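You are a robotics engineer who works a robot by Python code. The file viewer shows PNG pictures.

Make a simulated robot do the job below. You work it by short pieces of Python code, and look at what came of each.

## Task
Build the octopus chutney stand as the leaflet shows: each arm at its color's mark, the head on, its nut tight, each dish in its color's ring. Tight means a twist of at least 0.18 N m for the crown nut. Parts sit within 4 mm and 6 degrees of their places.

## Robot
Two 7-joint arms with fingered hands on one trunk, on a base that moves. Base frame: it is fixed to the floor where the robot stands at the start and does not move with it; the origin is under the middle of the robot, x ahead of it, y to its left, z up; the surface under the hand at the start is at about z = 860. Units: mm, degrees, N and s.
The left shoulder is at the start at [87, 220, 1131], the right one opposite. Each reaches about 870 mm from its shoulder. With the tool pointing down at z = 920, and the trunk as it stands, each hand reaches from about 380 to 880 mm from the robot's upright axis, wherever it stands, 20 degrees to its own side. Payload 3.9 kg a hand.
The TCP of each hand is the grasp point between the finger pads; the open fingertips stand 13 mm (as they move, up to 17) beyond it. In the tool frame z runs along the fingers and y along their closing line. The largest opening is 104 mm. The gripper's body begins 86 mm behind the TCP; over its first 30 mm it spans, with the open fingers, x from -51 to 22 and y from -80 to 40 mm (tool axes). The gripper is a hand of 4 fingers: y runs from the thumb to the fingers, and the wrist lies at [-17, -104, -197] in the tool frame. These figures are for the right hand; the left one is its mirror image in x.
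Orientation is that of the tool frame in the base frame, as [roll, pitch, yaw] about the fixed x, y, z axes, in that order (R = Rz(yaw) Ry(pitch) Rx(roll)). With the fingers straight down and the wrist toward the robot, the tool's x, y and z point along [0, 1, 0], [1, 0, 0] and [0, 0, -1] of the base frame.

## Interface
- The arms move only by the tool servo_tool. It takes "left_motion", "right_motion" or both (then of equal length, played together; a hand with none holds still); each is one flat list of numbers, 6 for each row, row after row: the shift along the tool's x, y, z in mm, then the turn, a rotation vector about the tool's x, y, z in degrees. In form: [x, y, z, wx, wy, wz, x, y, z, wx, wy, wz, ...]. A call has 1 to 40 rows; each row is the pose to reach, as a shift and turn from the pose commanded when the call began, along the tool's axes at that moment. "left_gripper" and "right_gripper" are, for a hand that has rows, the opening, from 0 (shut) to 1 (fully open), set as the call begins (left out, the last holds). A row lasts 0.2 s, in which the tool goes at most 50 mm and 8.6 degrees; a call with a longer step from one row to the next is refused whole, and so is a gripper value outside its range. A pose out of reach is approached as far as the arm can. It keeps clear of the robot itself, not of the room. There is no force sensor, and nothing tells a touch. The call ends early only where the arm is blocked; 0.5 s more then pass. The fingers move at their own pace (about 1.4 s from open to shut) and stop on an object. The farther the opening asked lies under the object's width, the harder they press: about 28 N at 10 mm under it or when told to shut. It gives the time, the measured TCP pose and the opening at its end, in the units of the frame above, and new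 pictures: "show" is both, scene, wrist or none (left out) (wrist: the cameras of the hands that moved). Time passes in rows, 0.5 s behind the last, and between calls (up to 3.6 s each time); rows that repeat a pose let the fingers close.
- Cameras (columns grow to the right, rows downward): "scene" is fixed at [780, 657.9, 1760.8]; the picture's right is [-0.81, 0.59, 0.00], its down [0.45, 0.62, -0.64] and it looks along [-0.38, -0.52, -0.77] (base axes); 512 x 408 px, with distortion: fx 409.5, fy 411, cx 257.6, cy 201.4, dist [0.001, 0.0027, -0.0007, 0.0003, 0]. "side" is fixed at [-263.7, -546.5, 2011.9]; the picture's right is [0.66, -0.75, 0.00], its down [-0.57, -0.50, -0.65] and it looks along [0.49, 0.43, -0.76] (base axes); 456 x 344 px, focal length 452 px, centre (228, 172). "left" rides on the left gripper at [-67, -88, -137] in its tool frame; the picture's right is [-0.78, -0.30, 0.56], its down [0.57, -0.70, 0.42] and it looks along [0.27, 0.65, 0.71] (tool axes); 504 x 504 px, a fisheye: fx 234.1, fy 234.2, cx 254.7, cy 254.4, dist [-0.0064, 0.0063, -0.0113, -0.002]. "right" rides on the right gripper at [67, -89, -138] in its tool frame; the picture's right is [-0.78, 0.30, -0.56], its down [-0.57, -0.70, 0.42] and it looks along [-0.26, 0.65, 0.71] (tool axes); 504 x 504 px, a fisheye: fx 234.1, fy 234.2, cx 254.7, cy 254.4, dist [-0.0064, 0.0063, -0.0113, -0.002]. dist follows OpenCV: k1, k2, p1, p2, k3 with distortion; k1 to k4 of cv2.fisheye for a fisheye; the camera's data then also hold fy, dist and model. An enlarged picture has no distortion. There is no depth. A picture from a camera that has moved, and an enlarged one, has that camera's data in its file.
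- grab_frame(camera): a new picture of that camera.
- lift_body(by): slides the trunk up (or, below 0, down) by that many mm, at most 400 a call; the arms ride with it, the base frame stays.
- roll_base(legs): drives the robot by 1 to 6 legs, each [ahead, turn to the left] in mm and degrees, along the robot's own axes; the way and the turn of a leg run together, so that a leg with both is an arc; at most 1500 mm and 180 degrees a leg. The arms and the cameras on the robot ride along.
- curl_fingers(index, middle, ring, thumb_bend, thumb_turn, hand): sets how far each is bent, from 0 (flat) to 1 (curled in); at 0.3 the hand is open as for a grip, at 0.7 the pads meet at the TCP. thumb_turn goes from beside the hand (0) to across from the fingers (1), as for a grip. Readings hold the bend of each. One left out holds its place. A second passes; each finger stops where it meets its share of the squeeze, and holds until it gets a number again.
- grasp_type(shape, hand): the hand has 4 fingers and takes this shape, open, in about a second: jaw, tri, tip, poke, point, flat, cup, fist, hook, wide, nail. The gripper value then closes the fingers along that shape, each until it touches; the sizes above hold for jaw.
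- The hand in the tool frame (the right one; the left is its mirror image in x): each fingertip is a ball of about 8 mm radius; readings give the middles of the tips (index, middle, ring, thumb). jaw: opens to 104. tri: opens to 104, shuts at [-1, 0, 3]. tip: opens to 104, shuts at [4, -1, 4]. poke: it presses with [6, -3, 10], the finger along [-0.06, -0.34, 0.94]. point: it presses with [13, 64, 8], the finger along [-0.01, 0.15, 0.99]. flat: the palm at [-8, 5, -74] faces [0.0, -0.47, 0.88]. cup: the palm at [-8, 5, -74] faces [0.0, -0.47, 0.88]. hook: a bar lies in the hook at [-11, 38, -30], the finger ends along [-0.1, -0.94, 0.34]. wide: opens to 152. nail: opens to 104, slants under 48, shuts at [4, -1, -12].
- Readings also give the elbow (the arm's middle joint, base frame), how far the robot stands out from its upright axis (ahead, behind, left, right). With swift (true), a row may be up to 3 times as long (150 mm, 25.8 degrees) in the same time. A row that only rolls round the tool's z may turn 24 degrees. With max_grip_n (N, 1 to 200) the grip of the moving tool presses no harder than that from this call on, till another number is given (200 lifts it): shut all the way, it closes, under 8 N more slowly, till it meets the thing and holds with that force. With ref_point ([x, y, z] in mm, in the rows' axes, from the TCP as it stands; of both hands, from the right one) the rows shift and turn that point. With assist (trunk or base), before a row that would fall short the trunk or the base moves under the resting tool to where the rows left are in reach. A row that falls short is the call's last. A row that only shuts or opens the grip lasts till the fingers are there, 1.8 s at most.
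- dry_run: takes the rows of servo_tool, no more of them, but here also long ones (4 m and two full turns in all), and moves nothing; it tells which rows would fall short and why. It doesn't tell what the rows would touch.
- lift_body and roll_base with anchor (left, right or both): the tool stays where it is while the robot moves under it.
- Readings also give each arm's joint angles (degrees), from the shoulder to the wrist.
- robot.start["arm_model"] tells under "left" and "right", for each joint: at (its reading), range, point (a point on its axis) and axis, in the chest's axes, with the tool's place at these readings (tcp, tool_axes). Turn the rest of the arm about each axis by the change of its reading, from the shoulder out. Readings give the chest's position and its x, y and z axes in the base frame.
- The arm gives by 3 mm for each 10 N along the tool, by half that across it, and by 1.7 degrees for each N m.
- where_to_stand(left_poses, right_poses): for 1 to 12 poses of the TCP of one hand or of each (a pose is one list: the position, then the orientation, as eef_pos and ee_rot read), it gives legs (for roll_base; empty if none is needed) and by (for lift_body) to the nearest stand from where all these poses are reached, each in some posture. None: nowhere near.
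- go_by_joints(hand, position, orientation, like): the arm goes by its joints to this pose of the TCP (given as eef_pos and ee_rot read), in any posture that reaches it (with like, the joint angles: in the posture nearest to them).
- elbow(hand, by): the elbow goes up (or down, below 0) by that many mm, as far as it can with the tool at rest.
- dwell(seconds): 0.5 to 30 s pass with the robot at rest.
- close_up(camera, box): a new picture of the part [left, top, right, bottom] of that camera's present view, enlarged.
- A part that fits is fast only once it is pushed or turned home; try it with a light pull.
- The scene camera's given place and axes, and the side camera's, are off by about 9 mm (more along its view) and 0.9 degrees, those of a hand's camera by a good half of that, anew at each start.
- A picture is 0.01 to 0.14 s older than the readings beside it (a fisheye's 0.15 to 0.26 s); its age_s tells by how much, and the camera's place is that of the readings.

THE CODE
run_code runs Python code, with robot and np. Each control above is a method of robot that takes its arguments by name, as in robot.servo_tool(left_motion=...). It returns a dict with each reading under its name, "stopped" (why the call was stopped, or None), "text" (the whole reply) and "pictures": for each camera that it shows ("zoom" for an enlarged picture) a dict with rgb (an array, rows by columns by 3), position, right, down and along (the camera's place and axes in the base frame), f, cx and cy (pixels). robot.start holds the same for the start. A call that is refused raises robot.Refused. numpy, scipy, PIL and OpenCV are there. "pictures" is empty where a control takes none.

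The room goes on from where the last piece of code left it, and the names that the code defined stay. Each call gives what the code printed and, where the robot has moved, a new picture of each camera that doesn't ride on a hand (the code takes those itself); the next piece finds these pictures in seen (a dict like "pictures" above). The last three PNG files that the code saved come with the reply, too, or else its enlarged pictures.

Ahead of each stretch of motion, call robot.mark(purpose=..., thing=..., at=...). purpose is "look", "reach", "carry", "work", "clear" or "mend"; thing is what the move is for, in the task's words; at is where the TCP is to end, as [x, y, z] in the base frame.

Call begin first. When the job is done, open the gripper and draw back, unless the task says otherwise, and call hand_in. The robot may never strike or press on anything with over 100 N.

Request:
begin()

```text
The code runs in /workdir/runs/start0.
time_s: 0.0
left_eef_pos: [563.4, 222.7, 1146.0]
left_ee_rot: [180.0, -0.1, 90.0]
left_gripper_width: 103.6
left_shape: jaw
left_bend: [0.3, 0.3, 0.3, 0.3, 0.98]
left_fingertips: [[-11.8, 59.2, 3.3], [10.6, 60.5, 3.5], [35.4, 59.5, 0.3], [-0.5, -59.6, 0.5]]
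left_joint angles: [56.2, 49.8, -11.4, 116.0, 55.2, -115.2, 44.1]
left_elbow: [307.3, 396.9, 1068.1]
right_eef_pos: [556.9, -237.5, 1117.8]
right_ee_rot: [-179.9, 0.0, 89.9]
right_gripper_width: 103.7
right_shape: jaw
right_bend: [0.3, 0.3, 0.3, 0.3, 0.98]
right_fingertips: [[12.3, 58.7, 3.3], [-10.7, 60.4, 4.2], [-35.6, 59.8, 0.3], [0.6, -59.2, 1.3]]
right_joint angles: [72.3, 88.4, -45.3, 123.5, 81.3, -80.9, 55.4]
right_elbow: [202.9, -477.0, 1200.4]
trunk travel left (down, up): [-575.0, 365.0]
robot x, y, heading: [-1.7, -1.0, -0.0]
stands out: [641.0, 235.0, 477.0, 547.0]
chest position: [0.5, 0.5, 1121.7]
chest axes: [[1.0, 0.0, -0.0002], [0.0, 1.0, 0.0], [0.0002, 0.0, 1.0]]
at 0 s; pictures: scene, side
```

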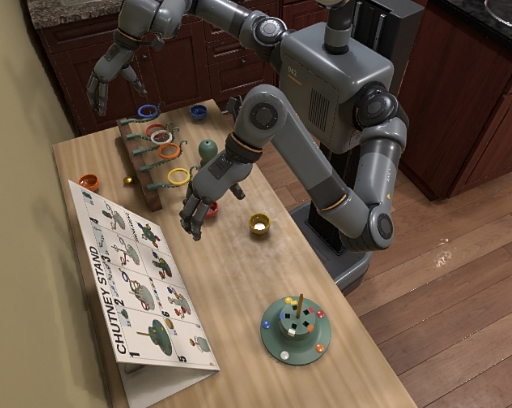

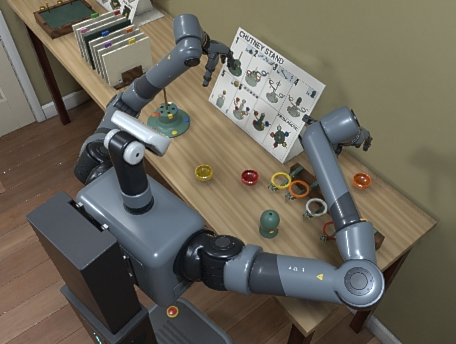

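```python
import numpy as np, cv2, os
from PIL import Image
print(robot.start.keys())
print(robot.start['arm_model'])
print(robot.start['pictures'].keys())
def save(p,name,scale=1):
    im=Image.fromarray(p['rgb'] if isinstance(p,dict) else p)
    if scale!=1: im=im.resize((int(im.width*scale),int(im.height*scale)),Image.LANCZOS)
    im.save(name)
Z={}
def zoom(cam,box,name,scale=1):
    r=robot.close_up(camera=cam,box=box)
    p=r['pictures']['zoom']; Z[name]=p
    save(p,name+'.png',scale)
    print(name,p['rgb'].shape,{k:v for k,v in p.items() if k!='rgb'})
    return p
zoom('side',[200,20,330,165],'leaf_side')
zoom('scene',[60,170,230,408],'leaf_scene')
```

```text
dict_keys(['stopped', 'text', 'time_s', 'left_eef_pos', 'left_ee_rot', 'left_gripper_width', 'left_shape', 'left_bend', 'left_fingertips', 'left_joint angles', 'left_elbow', 'right_eef_pos', 'right_ee_rot', 'right_gripper_width', 'right_shape', 'right_bend', 'right_fingertips', 'right_joint angles', 'right_elbow', 'trunk travel left (down, up)', 'robot x, y, heading', 'stands out', 'chest position', 'chest axes', 'pictures', 'arm_model'])
{'left': {'at': [56.2, 49.82, -11.42, 115.99, 55.16, -115.17, 44.14], 'range': [[-66.0, 170.0], [-23.0, 147.0], [-147.0, 147.0], [2.0, 144.0], [-164.0, 164.0], [-115.0, 115.0], [-172.0, 172.0]], 'point': [[69.8, 153.6, 0.1], [86.9, 220.4, 8.8], [147.6, 277.1, -16.2], [308.1, 398.0, -54.5], [363.8, 341.8, 26.3], [459.0, 239.9, 221.4], [492.1, 239.9, 177.5]], 'axis': [[0.0001, -0.9553, -0.2955], [0.5561, -0.2456, 0.794], [-0.6999, -0.6536, 0.288], [0.3293, -0.6531, -0.6819], [-0.2631, 0.6301, -0.7306], [-0.5561, -0.7178, -0.4189], [-0.6017, 0.0, 0.7988]], 'slides': [False, False, False, False, False, False, False], 'tcp': [563.4, 223.1, 24.8], 'tool_axes': [[-0.0002, 1.0,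 -0.0001], [1.0, 0.0002, -0.0002], [-0.0002, -0.0001, -1.0]]}, 'right': {'at': [72.27, 88.39, -45.29, 123.47, 81.35, -80.9, 55.38], 'range': [[-66.0, 170.0], [-23.0, 147.0], [-147.0, 147.0], [2.0, 144.0], [-164.0, 164.0], [-115.0, 115.0], [-172.0, 172.0]], 'point': [[69.8, -153.5, 0.1], [89.4, -218.8, 13.7], [116.0, -299.8, 29.9], [203.6, -478.1, 78.8], [284.6, -406.9, 112.7], [451.1, -253.7, 192.3], [484.2, -253.8, 148.4]], 'axis': [[-0.0001, -0.9553, 0.2955], [-0.3043, -0.2815, -0.91], [0.3069, -0.9334, 0.1861], [-0.418, 0.0434, 0.9074], [0.544, 0.8119, 0.2118], [0.6564, -0.569, 0.4954], [0.6022, -0.0005, -0.7984]], 'slides': [False, False, False, False, False, False, False], 'tcp': [555.6, -237.0, -4.2], 'tool_axes': [[0.0012, 1.0, 0.0003], [1.0, -0.0012, 0.0004], [0.0004, 0.0003, -1.0]]}}
dict_keys(['scene', 'right', 'left', 'side'])
leaf_side (344, 456, 3) {'position': array([-263.7, -546.5, 2011.9]), 'right': array([ 0.6602, -0.7511,  0.    ]), 'down': array([-0.5734, -0.504 , -0.6458]), 'along': array([ 0.4851,  0.4264, -0.7635]), 'f': 1071.3, 'cx': 140.2, 'cy': 360.6, 'age_s': 0.12}
leaf_scene (410, 512, 3) {'position': array([ 780. ,  657.9, 1760.8]), 'right': array([-0.8077,  0.5896,  0.    ]), 'down': array([ 0.4513,  0.6183, -0.6434]), 'along': array([-0.3794, -0.5197, -0.7655]), 'f': 706.9, 'cx': 446.9, 'cy': 54.0, 'age_s': 0.118}
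at 0 s; pictures: leaf_side.png, leaf_scene.png
```

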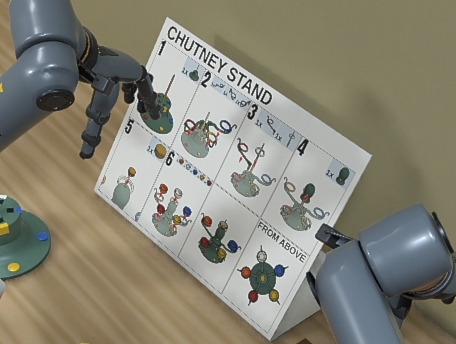

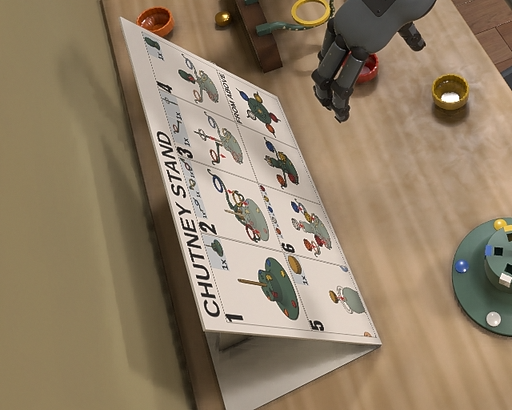

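```python
for c in ['left','right']:
    r=robot.grab_frame(camera=c)
    p=r['pictures'][c]; Z[c+'0']=p
    print({k:v for k,v in p.items() if k!='rgb'})
    save(p,c+'0.png',2)
```

```text
{'position': array([ 475.5,  154.2, 1283.2]), 'right': array([-0.2965, -0.7757, -0.5572]), 'down': array([-0.7007,  0.5731, -0.4249]), 'along': array([ 0.6489,  0.2645, -0.7135]), 'f': 234.1, 'cx': 254.7, 'cy': 254.4, 'fy': 234.2, 'dist': array([-0.0064,  0.0063, -0.0113, -0.002 ]), 'model': 'fisheye', 'age_s': 0.25}
{'position': array([ 468.2, -169.8, 1256.2]), 'right': array([ 0.2953, -0.7763,  0.5569]), 'down': array([-0.7018, -0.5718, -0.425 ]), 'along': array([ 0.6483, -0.2653, -0.7136]), 'f': 234.1, 'cx': 254.7, 'cy': 254.4, 'fy': 234.2, 'dist': array([-0.0064,  0.0063, -0.0113, -0.002 ]), 'model': 'fisheye', 'age_s': 0.24}
at 0 s; pictures: left0.png, right0.png
```

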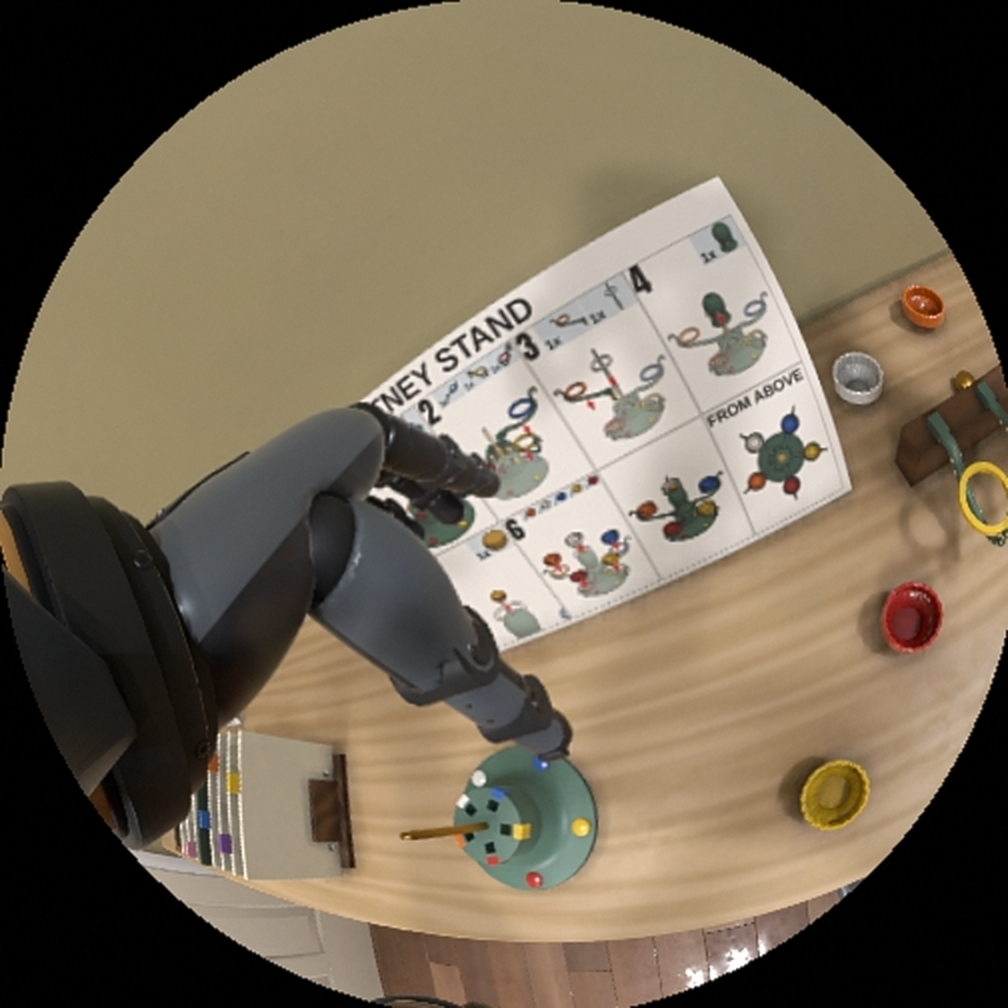

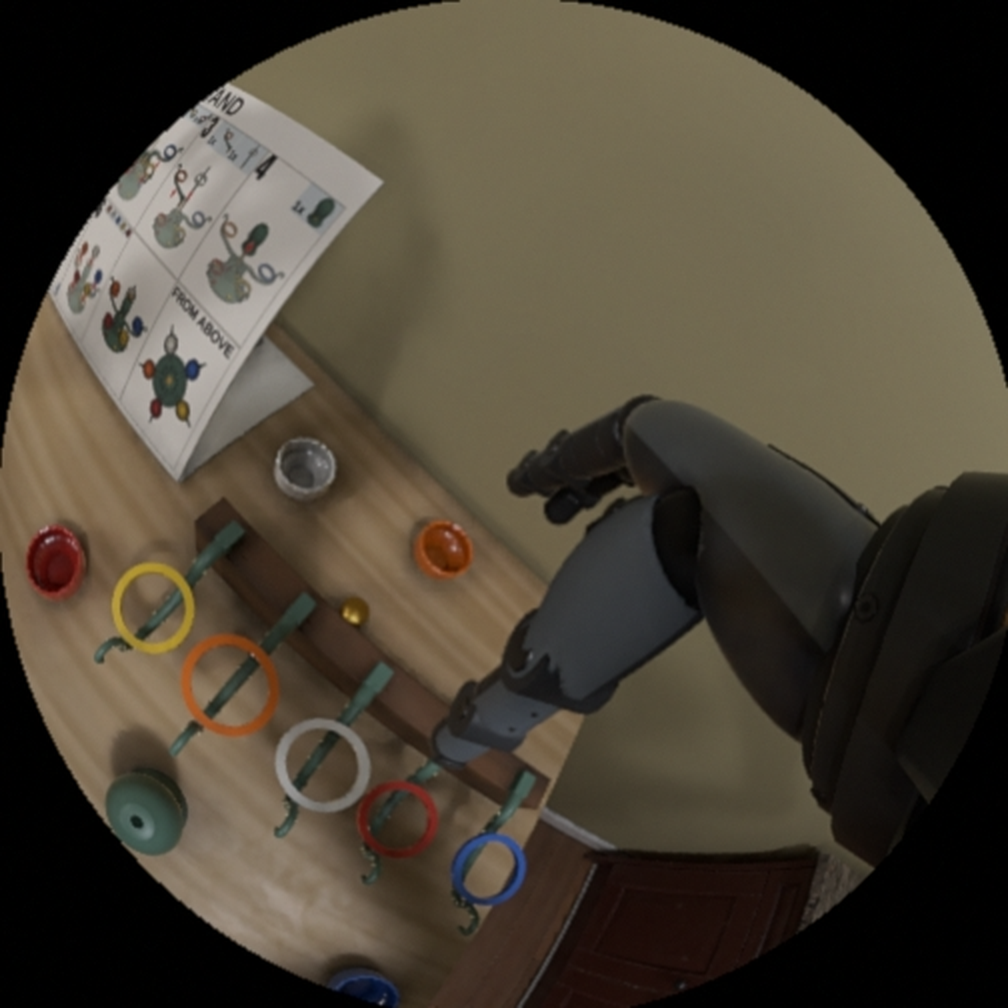

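```python
zoom('left',[200,160,290,260],'l_a',2)
zoom('left',[260,120,350,230],'l_b',2)
zoom('left',[325,95,405,200],'l_c',2)
```

```text
l_a (504, 504, 3) {'position': array([ 475.5,  154.2, 1283.2]), 'right': array([-0.2965, -0.7757, -0.5572]), 'down': array([-0.7007,  0.5731, -0.4249]), 'along': array([ 0.6489,  0.2645, -0.7135]), 'f': 1095.0, 'cx': 302.1, 'cy': 477.0, 'age_s': 0.25}
l_b (504, 504, 3) {'position': array([ 475.5,  154.2, 1283.2]), 'right': array([-0.2965, -0.7757, -0.5572]), 'down': array([-0.7007,  0.5731, -0.4249]), 'along': array([ 0.6489,  0.2645, -0.7135]), 'f': 853.0, 'cx': 31.9, 'cy': 592.8, 'age_s': 0.25}
l_c (504, 504, 3) {'position': array([ 475.5,  154.2, 1283.2]), 'right': array([-0.2965, -0.7757, -0.5572]), 'down': array([-0.7007,  0.5731, -0.4249]), 'along': array([ 0.6489,  0.2645, -0.7135]), 'f': 661.0, 'cx': -166.4, 'cy': 665.2, 'age_s': 0.25}
at 0 s; pictures: l_a.png, l_b.png, l_c.png
```

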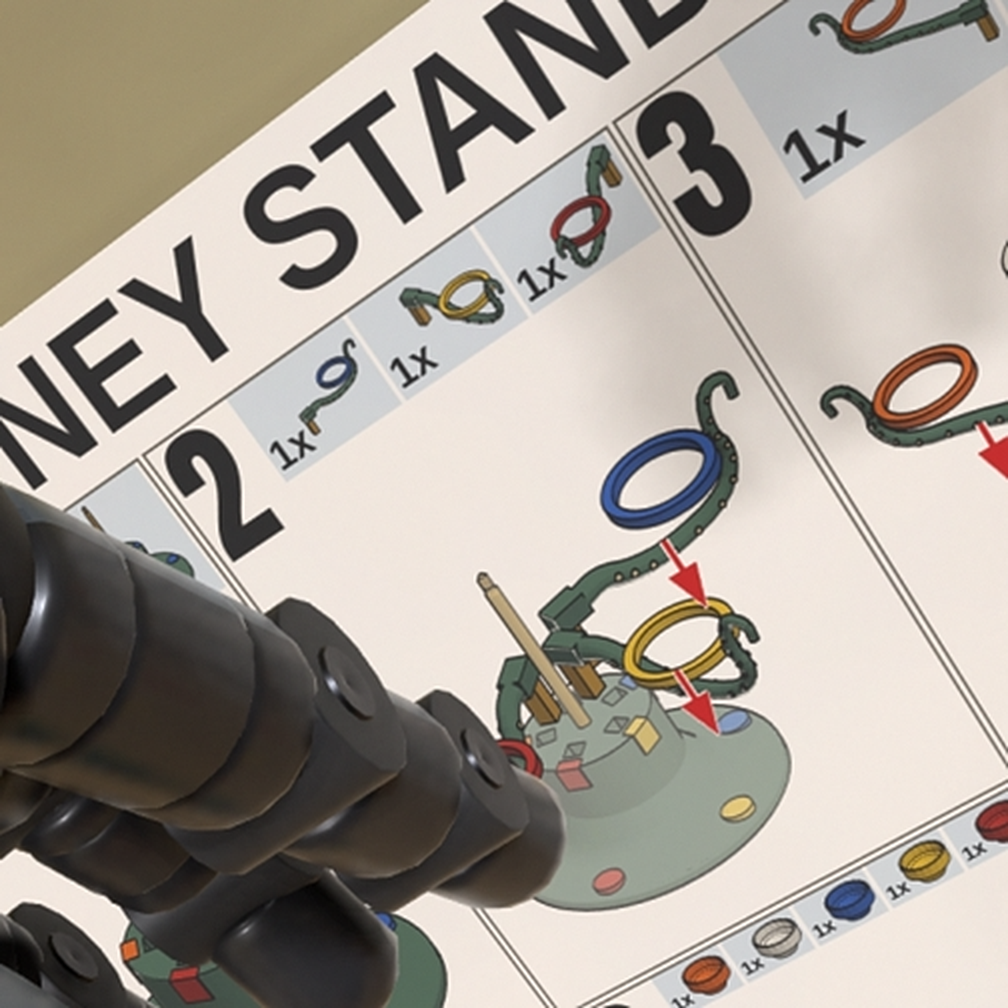

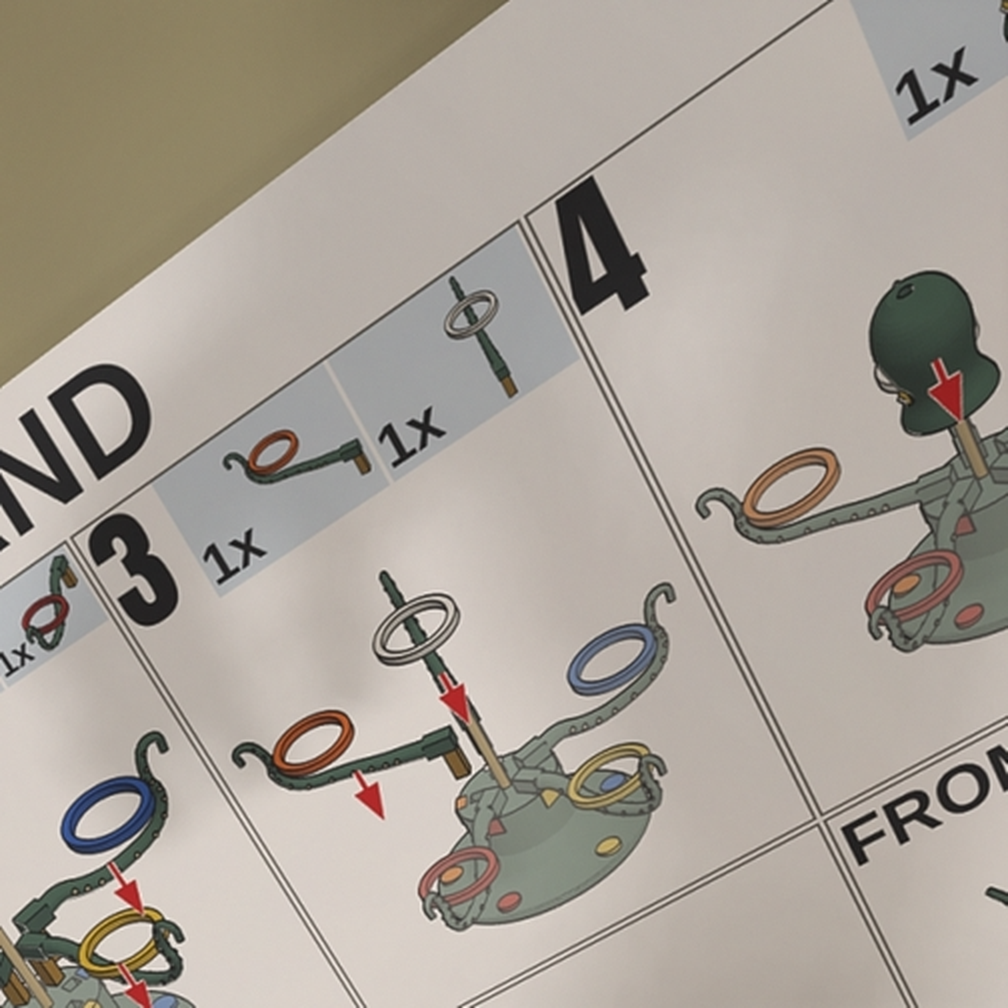

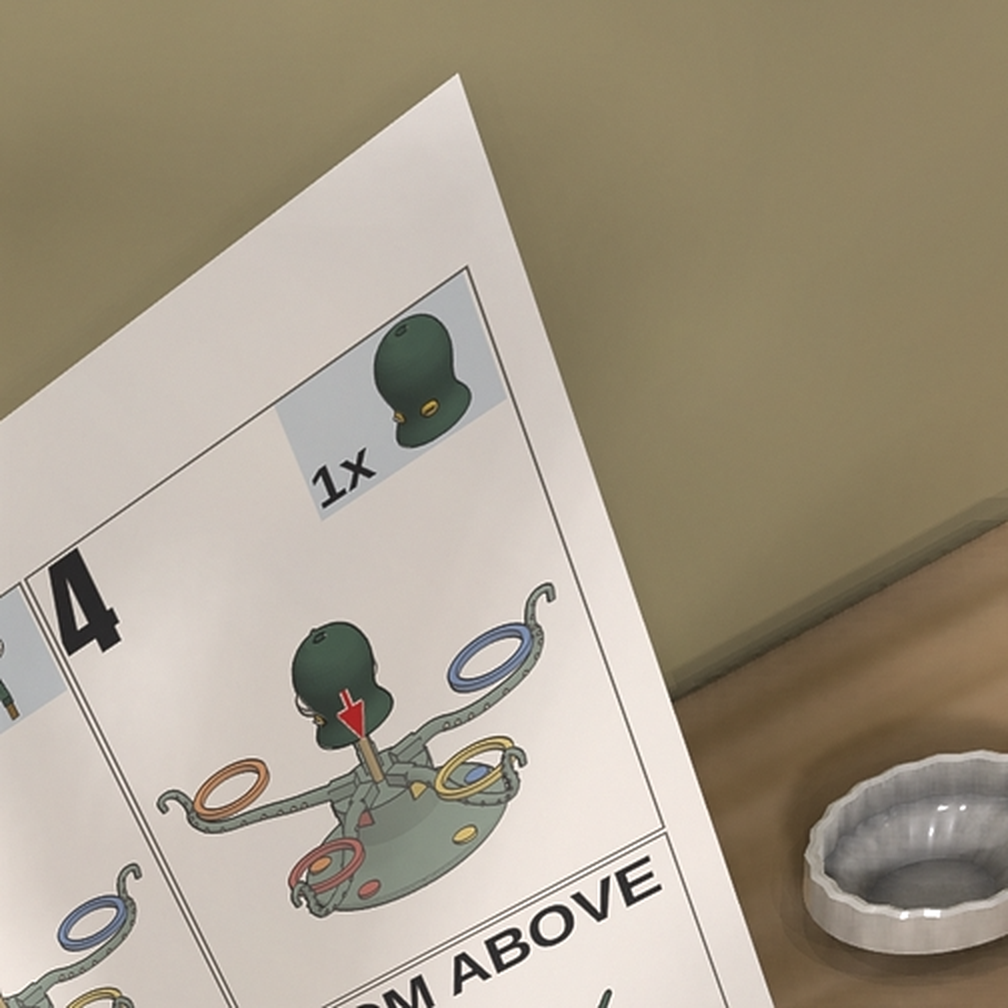

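```python
zoom('left',[220,235,320,325],'l_d',2)
zoom('left',[305,215,385,290],'l_e',2)
zoom('left',[350,180,430,260],'l_f',2)
```

```text
l_d (504, 504, 3) {'position': array([ 475.5,  154.2, 1283.2]), 'right': array([-0.2965, -0.7757, -0.5572]), 'down': array([-0.7007,  0.5731, -0.4249]), 'along': array([ 0.6489,  0.2645, -0.7135]), 'f': 1120.0, 'cx': 172.3, 'cy': 120.5, 'age_s': 0.25}
l_e (504, 504, 3) {'position': array([ 475.5,  154.2, 1283.2]), 'right': array([-0.2965, -0.7757, -0.5572]), 'down': array([-0.7007,  0.5731, -0.4249]), 'along': array([ 0.6489,  0.2645, -0.7135]), 'f': 1222.2, 'cx': -267.2, 'cy': 263.4, 'age_s': 0.25}
l_f (504, 504, 3) {'position': array([ 475.5,  154.2, 1283.2]), 'right': array([-0.2965, -0.7757, -0.5572]), 'down': array([-0.7007,  0.5731, -0.4249]), 'along': array([ 0.6489,  0.2645, -0.7135]), 'f': 915.7, 'cx': -395.5, 'cy': 428.9, 'age_s': 0.25}
at 0 s; pictures: l_d.png, l_e.png, l_f.png
```

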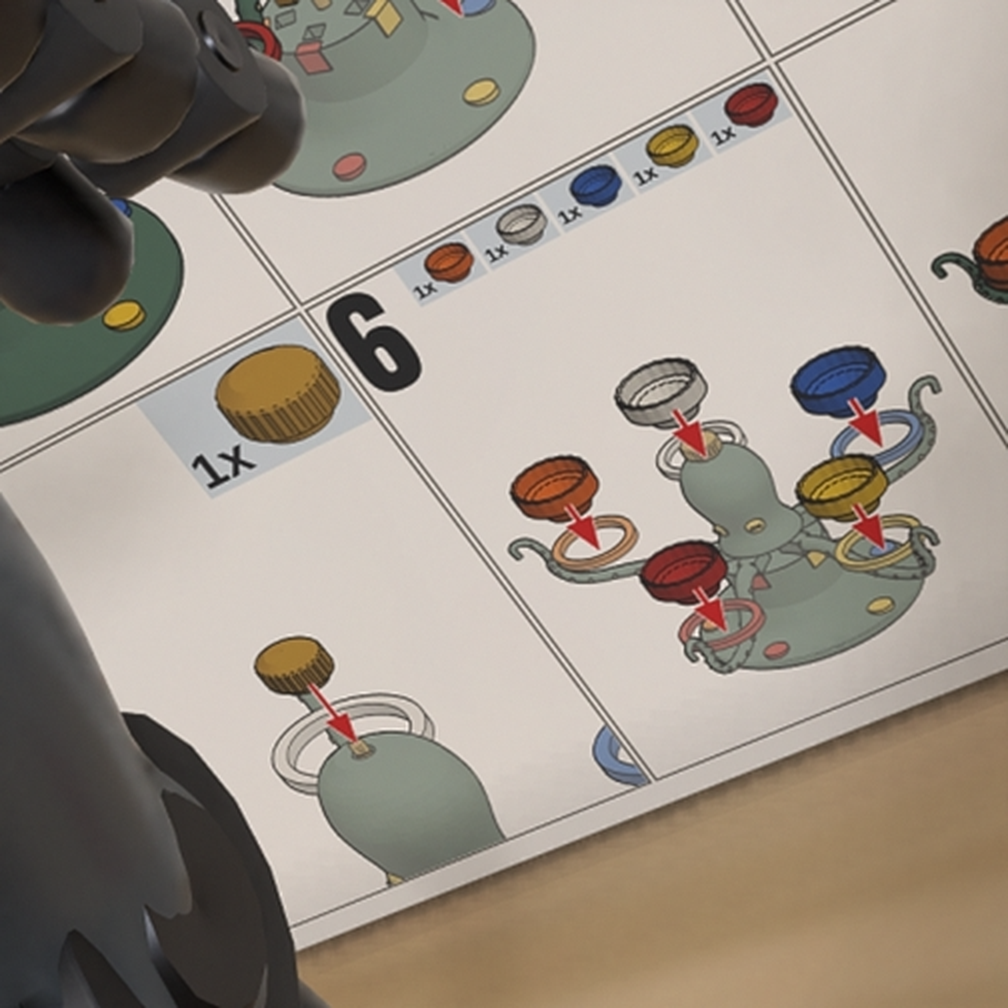

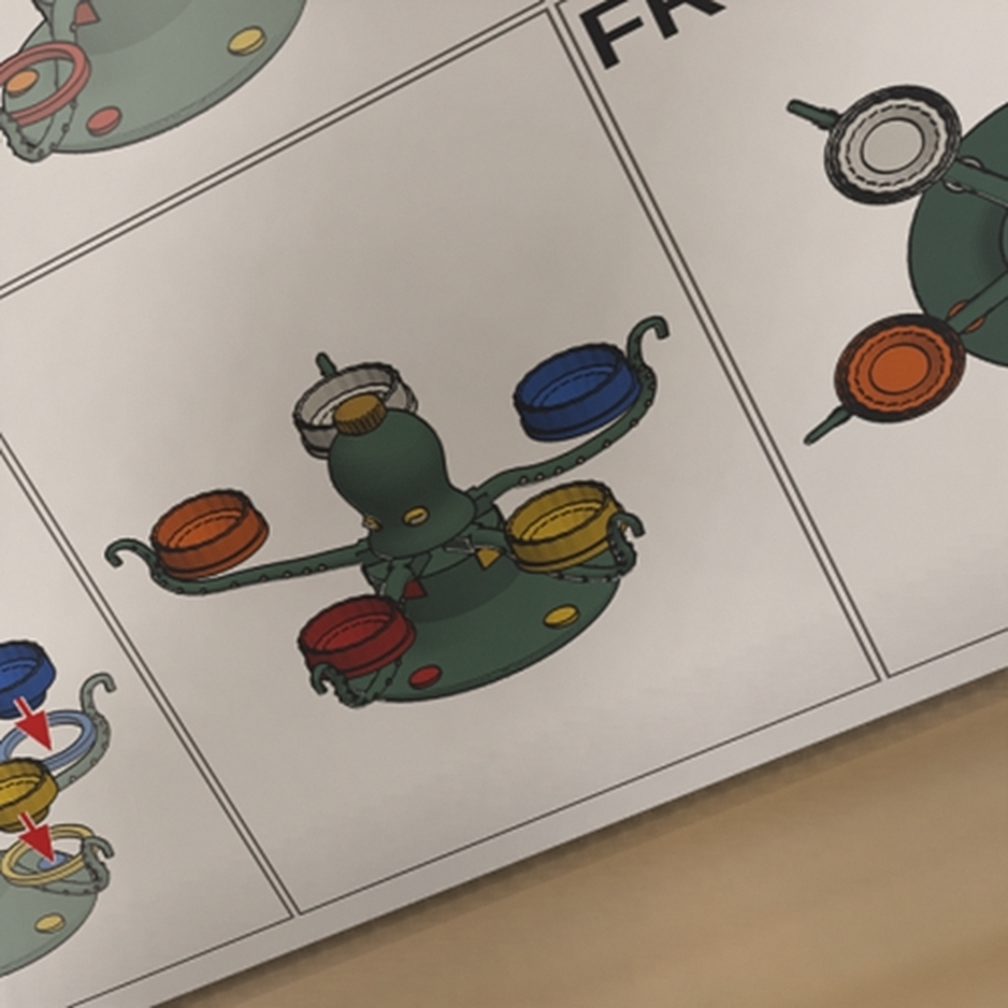

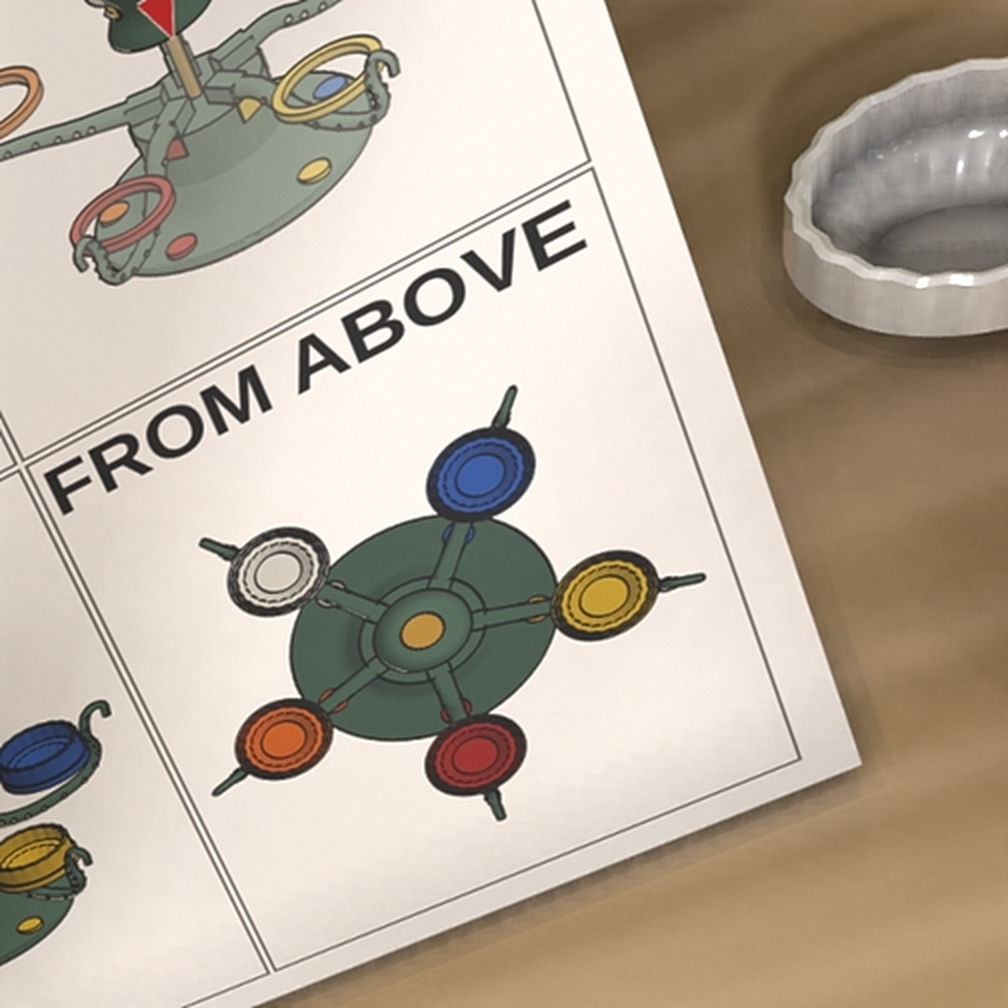

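```python
zoom('scene',[250,285,340,370],'base_scene',2)
zoom('side',[135,80,205,145],'base_side',2)
zoom('left',[195,360,305,455],'base_left',2)
```

```text
base_scene (410, 512, 3) {'position': array([ 780. ,  657.9, 1760.8]), 'right': array([-0.8077,  0.5896,  0.    ]), 'down': array([ 0.4513,  0.6183, -0.6434]), 'along': array([-0.3794, -0.5197, -0.7655]), 'f': 1979.4, 'cx': 75.2, 'cy': -403.1, 'age_s': 0.118}
base_side (344, 456, 3) {'position': array([-263.7, -546.5, 2011.9]), 'right': array([ 0.6602, -0.7511,  0.    ]), 'down': array([-0.5734, -0.504 , -0.6458]), 'along': array([ 0.4851,  0.4264, -0.7635]), 'f': 2389.8, 'cx': 535.0, 'cy': 486.9, 'age_s': 0.12}
base_left (504, 504, 3) {'position': array([ 475.5,  154.2, 1283.2]), 'right': array([-0.2965, -0.7757, -0.5572]), 'down': array([-0.7007,  0.5731, -0.4249]), 'along': array([ 0.6489,  0.2645, -0.7135]), 'f': 695.3, 'cx': 272.7, 'cy': -337.2, 'age_s': 0.25}
at 0 s; pictures: base_scene.png, base_side.png, base_left.png
```

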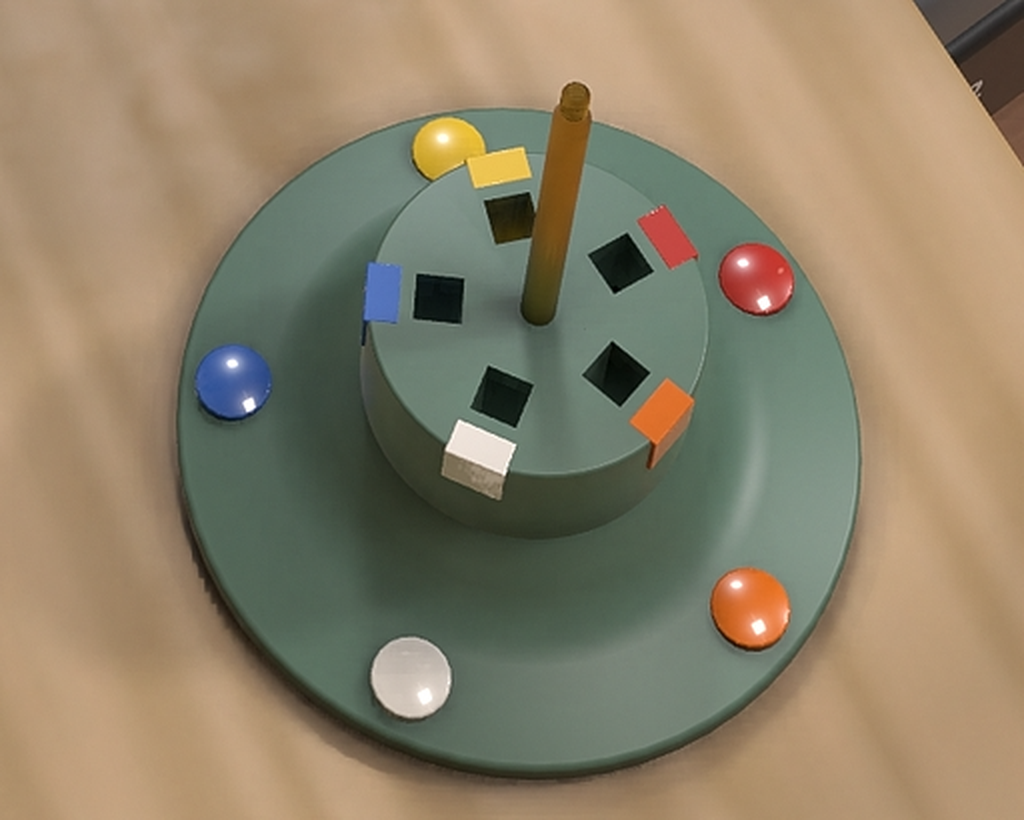

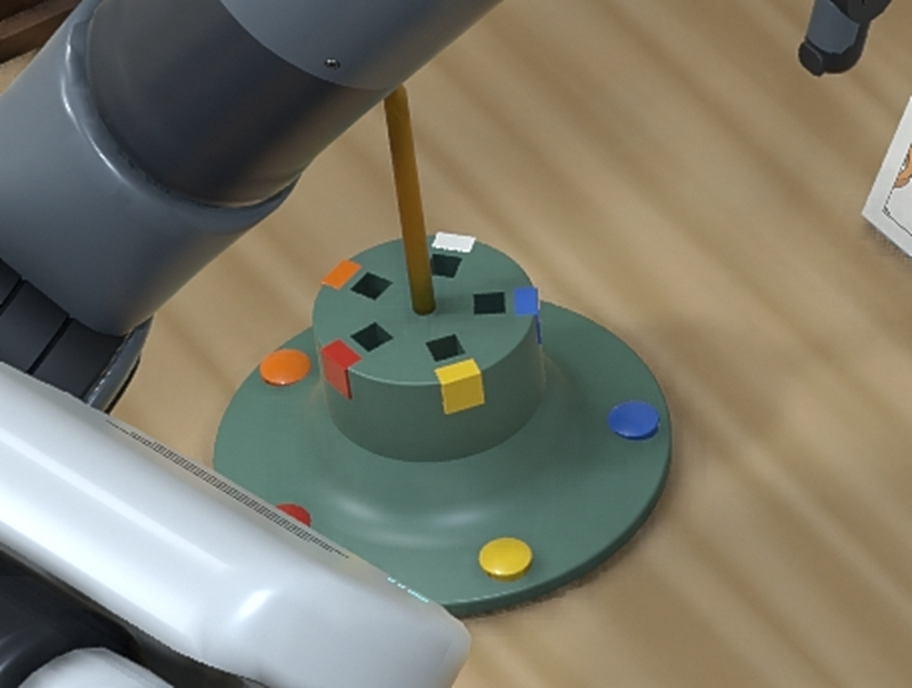

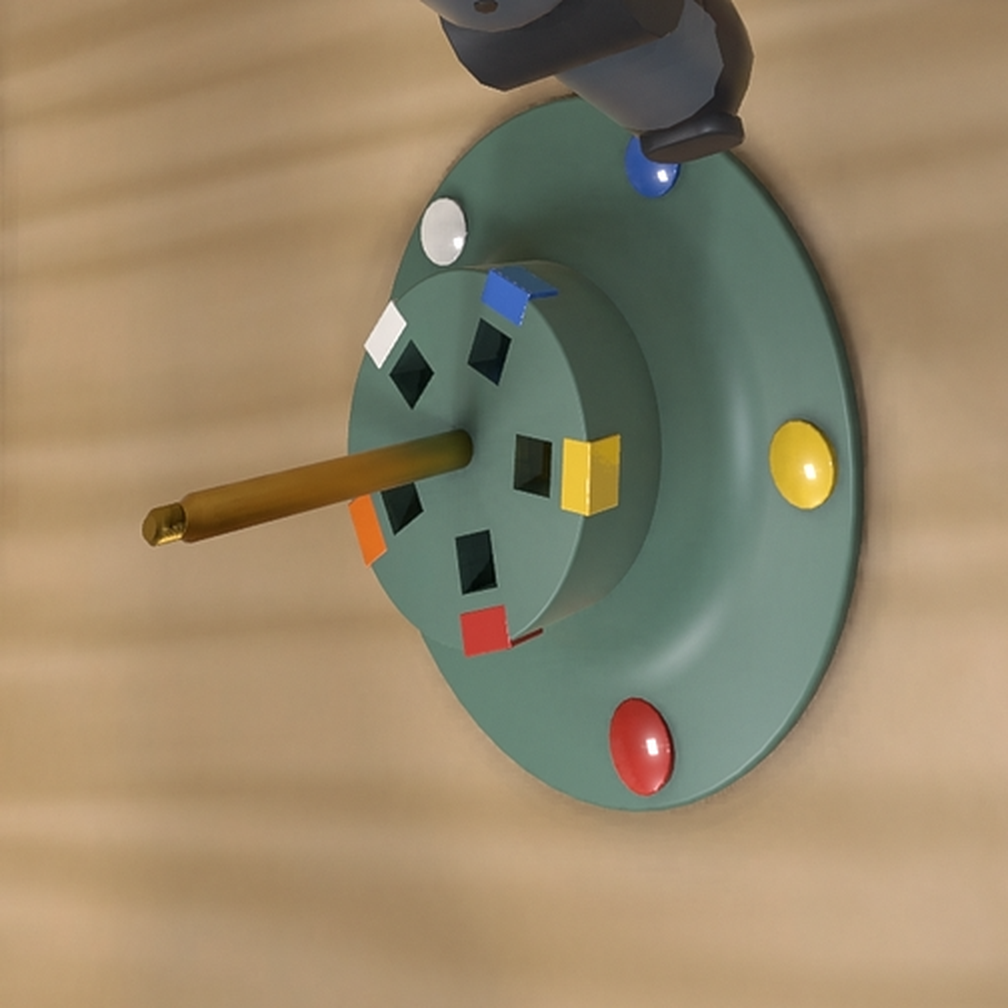

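```python
zoom('scene',[105,95,230,220],'rack_scene',2)
zoom('side',[235,150,385,260],'rack_side',2)
zoom('right',[40,235,190,390],'rack_right',2)
```

```text
rack_scene (410, 512, 3) {'position': array([ 780. ,  657.9, 1760.8]), 'right': array([-0.8077,  0.5896,  0.    ]), 'down': array([ 0.4513,  0.6183, -0.6434]), 'along': array([-0.3794, -0.5197, -0.7655]), 'f': 1346.6, 'cx': 552.2, 'cy': 348.3, 'age_s': 0.118}
rack_side (344, 456, 3) {'position': array([-263.7, -546.5, 2011.9]), 'right': array([ 0.6602, -0.7511,  0.    ]), 'down': array([-0.5734, -0.504 , -0.6458]), 'along': array([ 0.4851,  0.4264, -0.7635]), 'f': 1372.7, 'cx': -21.3, 'cy': 71.7, 'age_s': 0.12}
rack_right (504, 504, 3) {'position': array([ 468.2, -169.8, 1256.2]), 'right': array([ 0.2953, -0.7763,  0.5569]), 'down': array([-0.7018, -0.5718, -0.425 ]), 'along': array([ 0.6483, -0.2653, -0.7136]), 'f': 353.6, 'cx': 604.5, 'cy': 82.2, 'age_s': 0.24}
at 0 s; pictures: rack_scene.png, rack_side.png, rack_right.png
```

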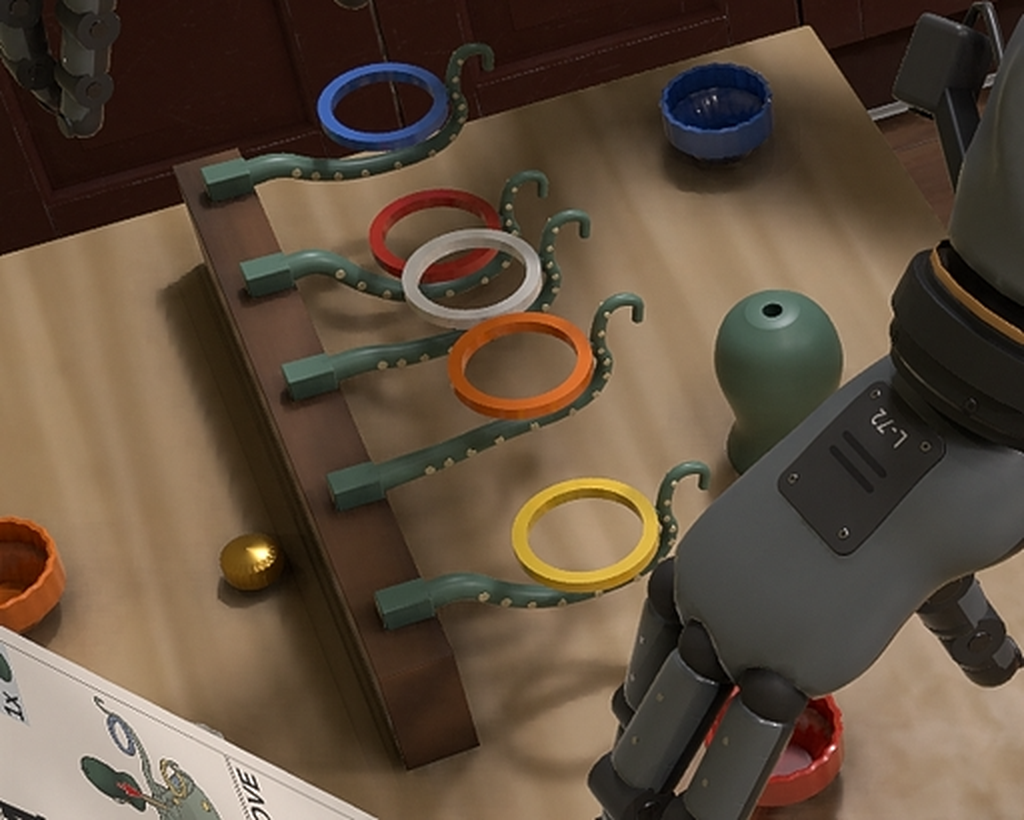

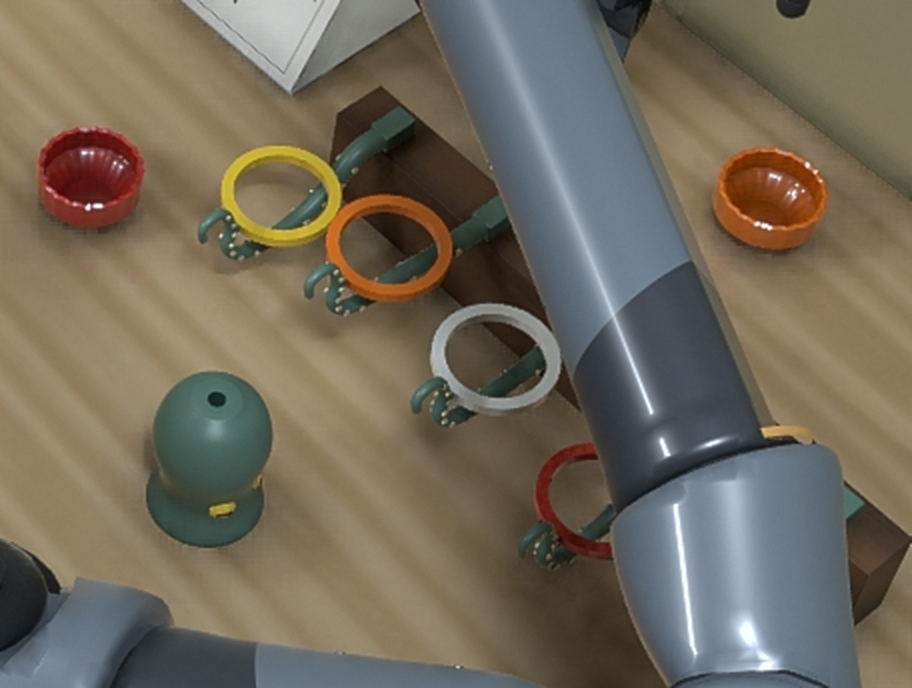

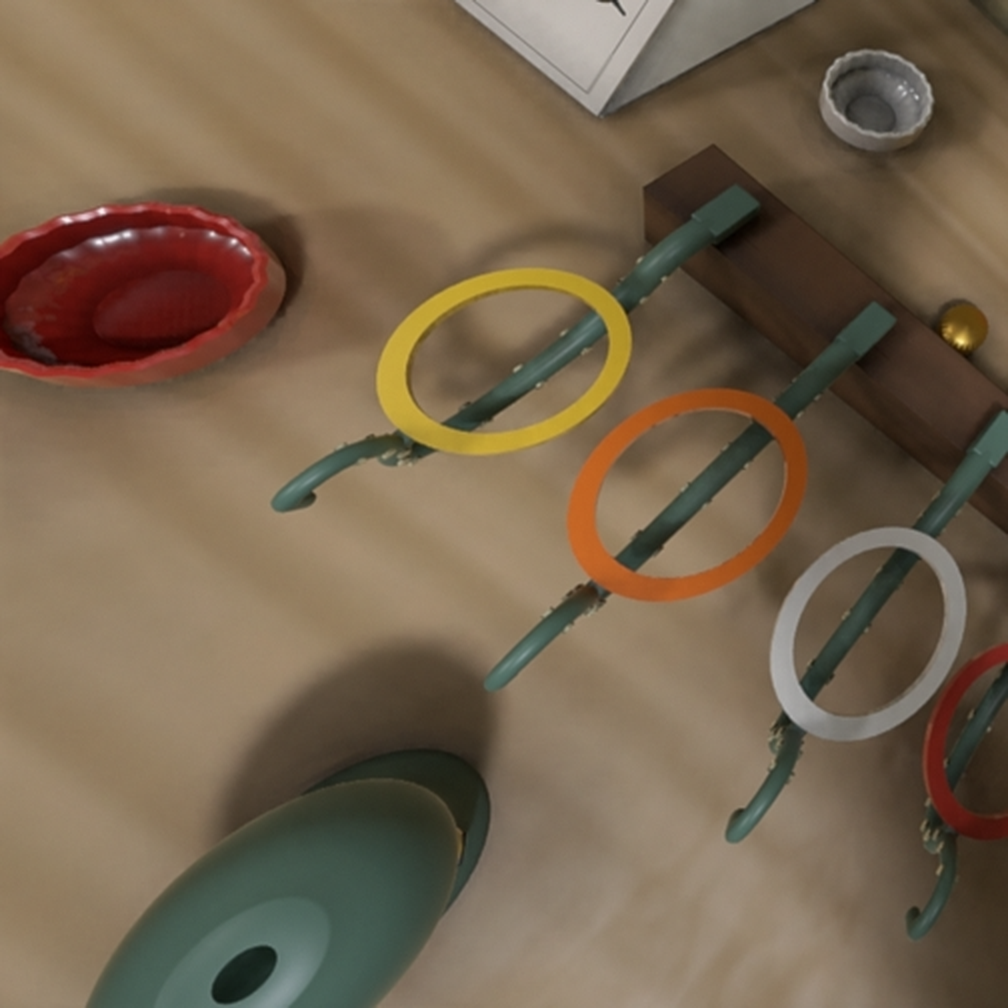

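```python
zoom('right',[155,283,200,328],'nut_right',2)
zoom('scene',[112,165,146,195],'nut_scene',2)
zoom('side',[245,200,295,245],'head_side',2)
```

```text
nut_right (504, 504, 3) {'position': array([ 468.2, -169.8, 1256.2]), 'right': array([ 0.2953, -0.7763,  0.5569]), 'down': array([-0.7018, -0.5718, -0.425 ]), 'along': array([ 0.6483, -0.2653, -0.7136]), 'f': 1880.1, 'cx': 920.4, 'cy': -192.7, 'age_s': 0.24}
nut_scene (410, 512, 3) {'position': array([ 780. ,  657.9, 1760.8]), 'right': array([-0.8077,  0.5896,  0.    ]), 'down': array([ 0.4513,  0.6183, -0.6434]), 'along': array([-0.3794, -0.5197, -0.7655]), 'f': 5601.4, 'cx': 2014.9, 'cy': 495.8, 'age_s': 0.118}
head_side (344, 456, 3) {'position': array([-263.7, -546.5, 2011.9]), 'right': array([ 0.6602, -0.7511,  0.    ]), 'down': array([-0.5734, -0.504 , -0.6458]), 'along': array([ 0.4851,  0.4264, -0.7635]), 'f': 3451.9, 'cx': -93.1, 'cy': -214.0, 'age_s': 0.12}
at 0 s; pictures: nut_right.png, nut_scene.png, head_side.png
```

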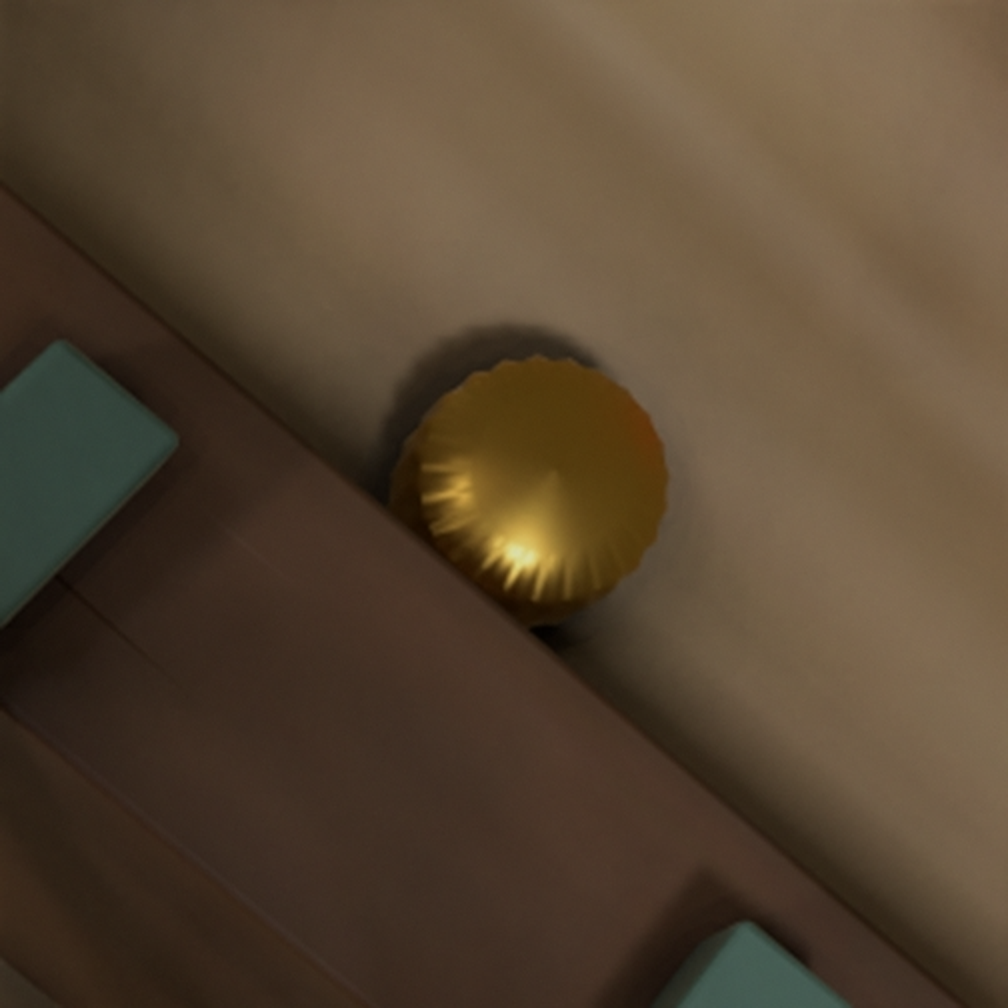

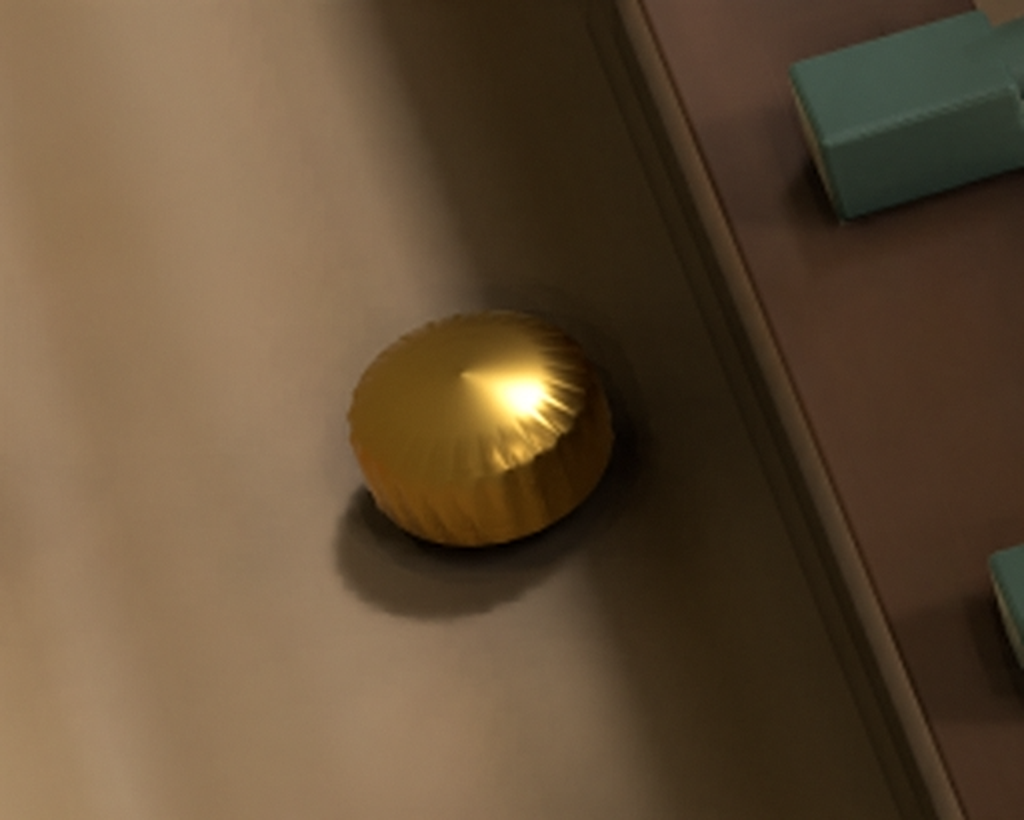

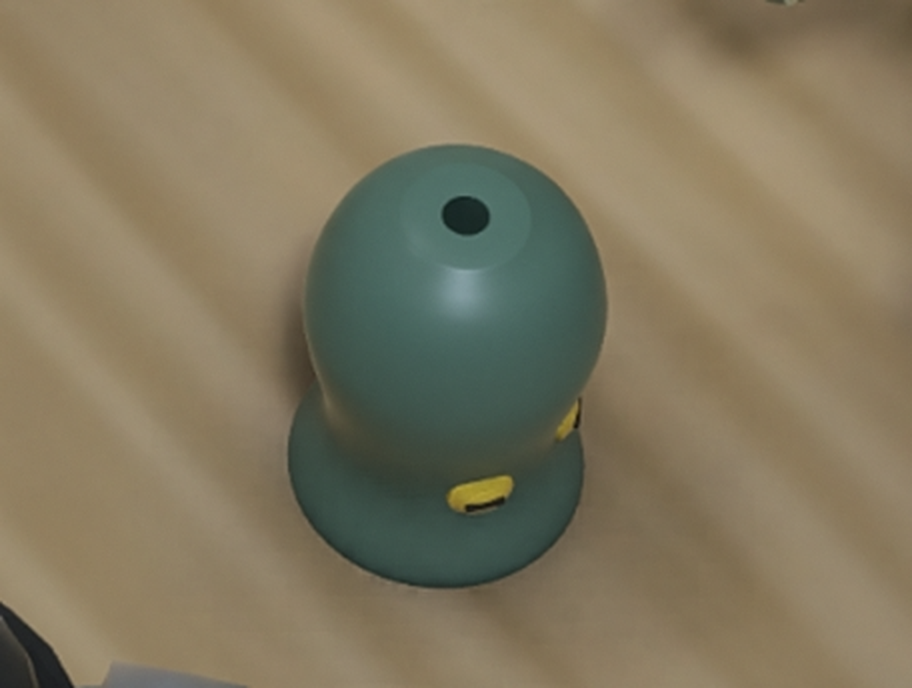

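```python
zoom('left',[195,400,235,435],'post_left',2)
zoom('left',[232,258,282,322],'l_5',2)
zoom('scene',[120,300,200,380],'l_1',2)
```

```text
post_left (504, 504, 3) {'position': array([ 475.5,  154.2, 1283.2]), 'right': array([-0.2965, -0.7757, -0.5572]), 'down': array([-0.7007,  0.5731, -0.4249]), 'along': array([ 0.6489,  0.2645, -0.7135]), 'f': 1739.5, 'cx': 627.4, 'cy': -1253.2, 'age_s': 0.25}
l_5 (504, 504, 3) {'position': array([ 475.5,  154.2, 1283.2]), 'right': array([-0.2965, -0.7757, -0.5572]), 'down': array([-0.7007,  0.5731, -0.4249]), 'along': array([ 0.6489,  0.2645, -0.7135]), 'f': 1781.6, 'cx': 234.1, 'cy': -27.6, 'age_s': 0.25}
l_1 (410, 512, 3) {'position': array([ 780. ,  657.9, 1760.8]), 'right': array([-0.8077,  0.5896,  0.    ]), 'down': array([ 0.4513,  0.6183, -0.6434]), 'along': array([-0.3794, -0.5197, -0.7655]), 'f': 2104.1, 'cx': 757.6, 'cy': -505.4, 'age_s': 0.118}
at 0 s; pictures: post_left.png, l_5.png, l_1.png
```

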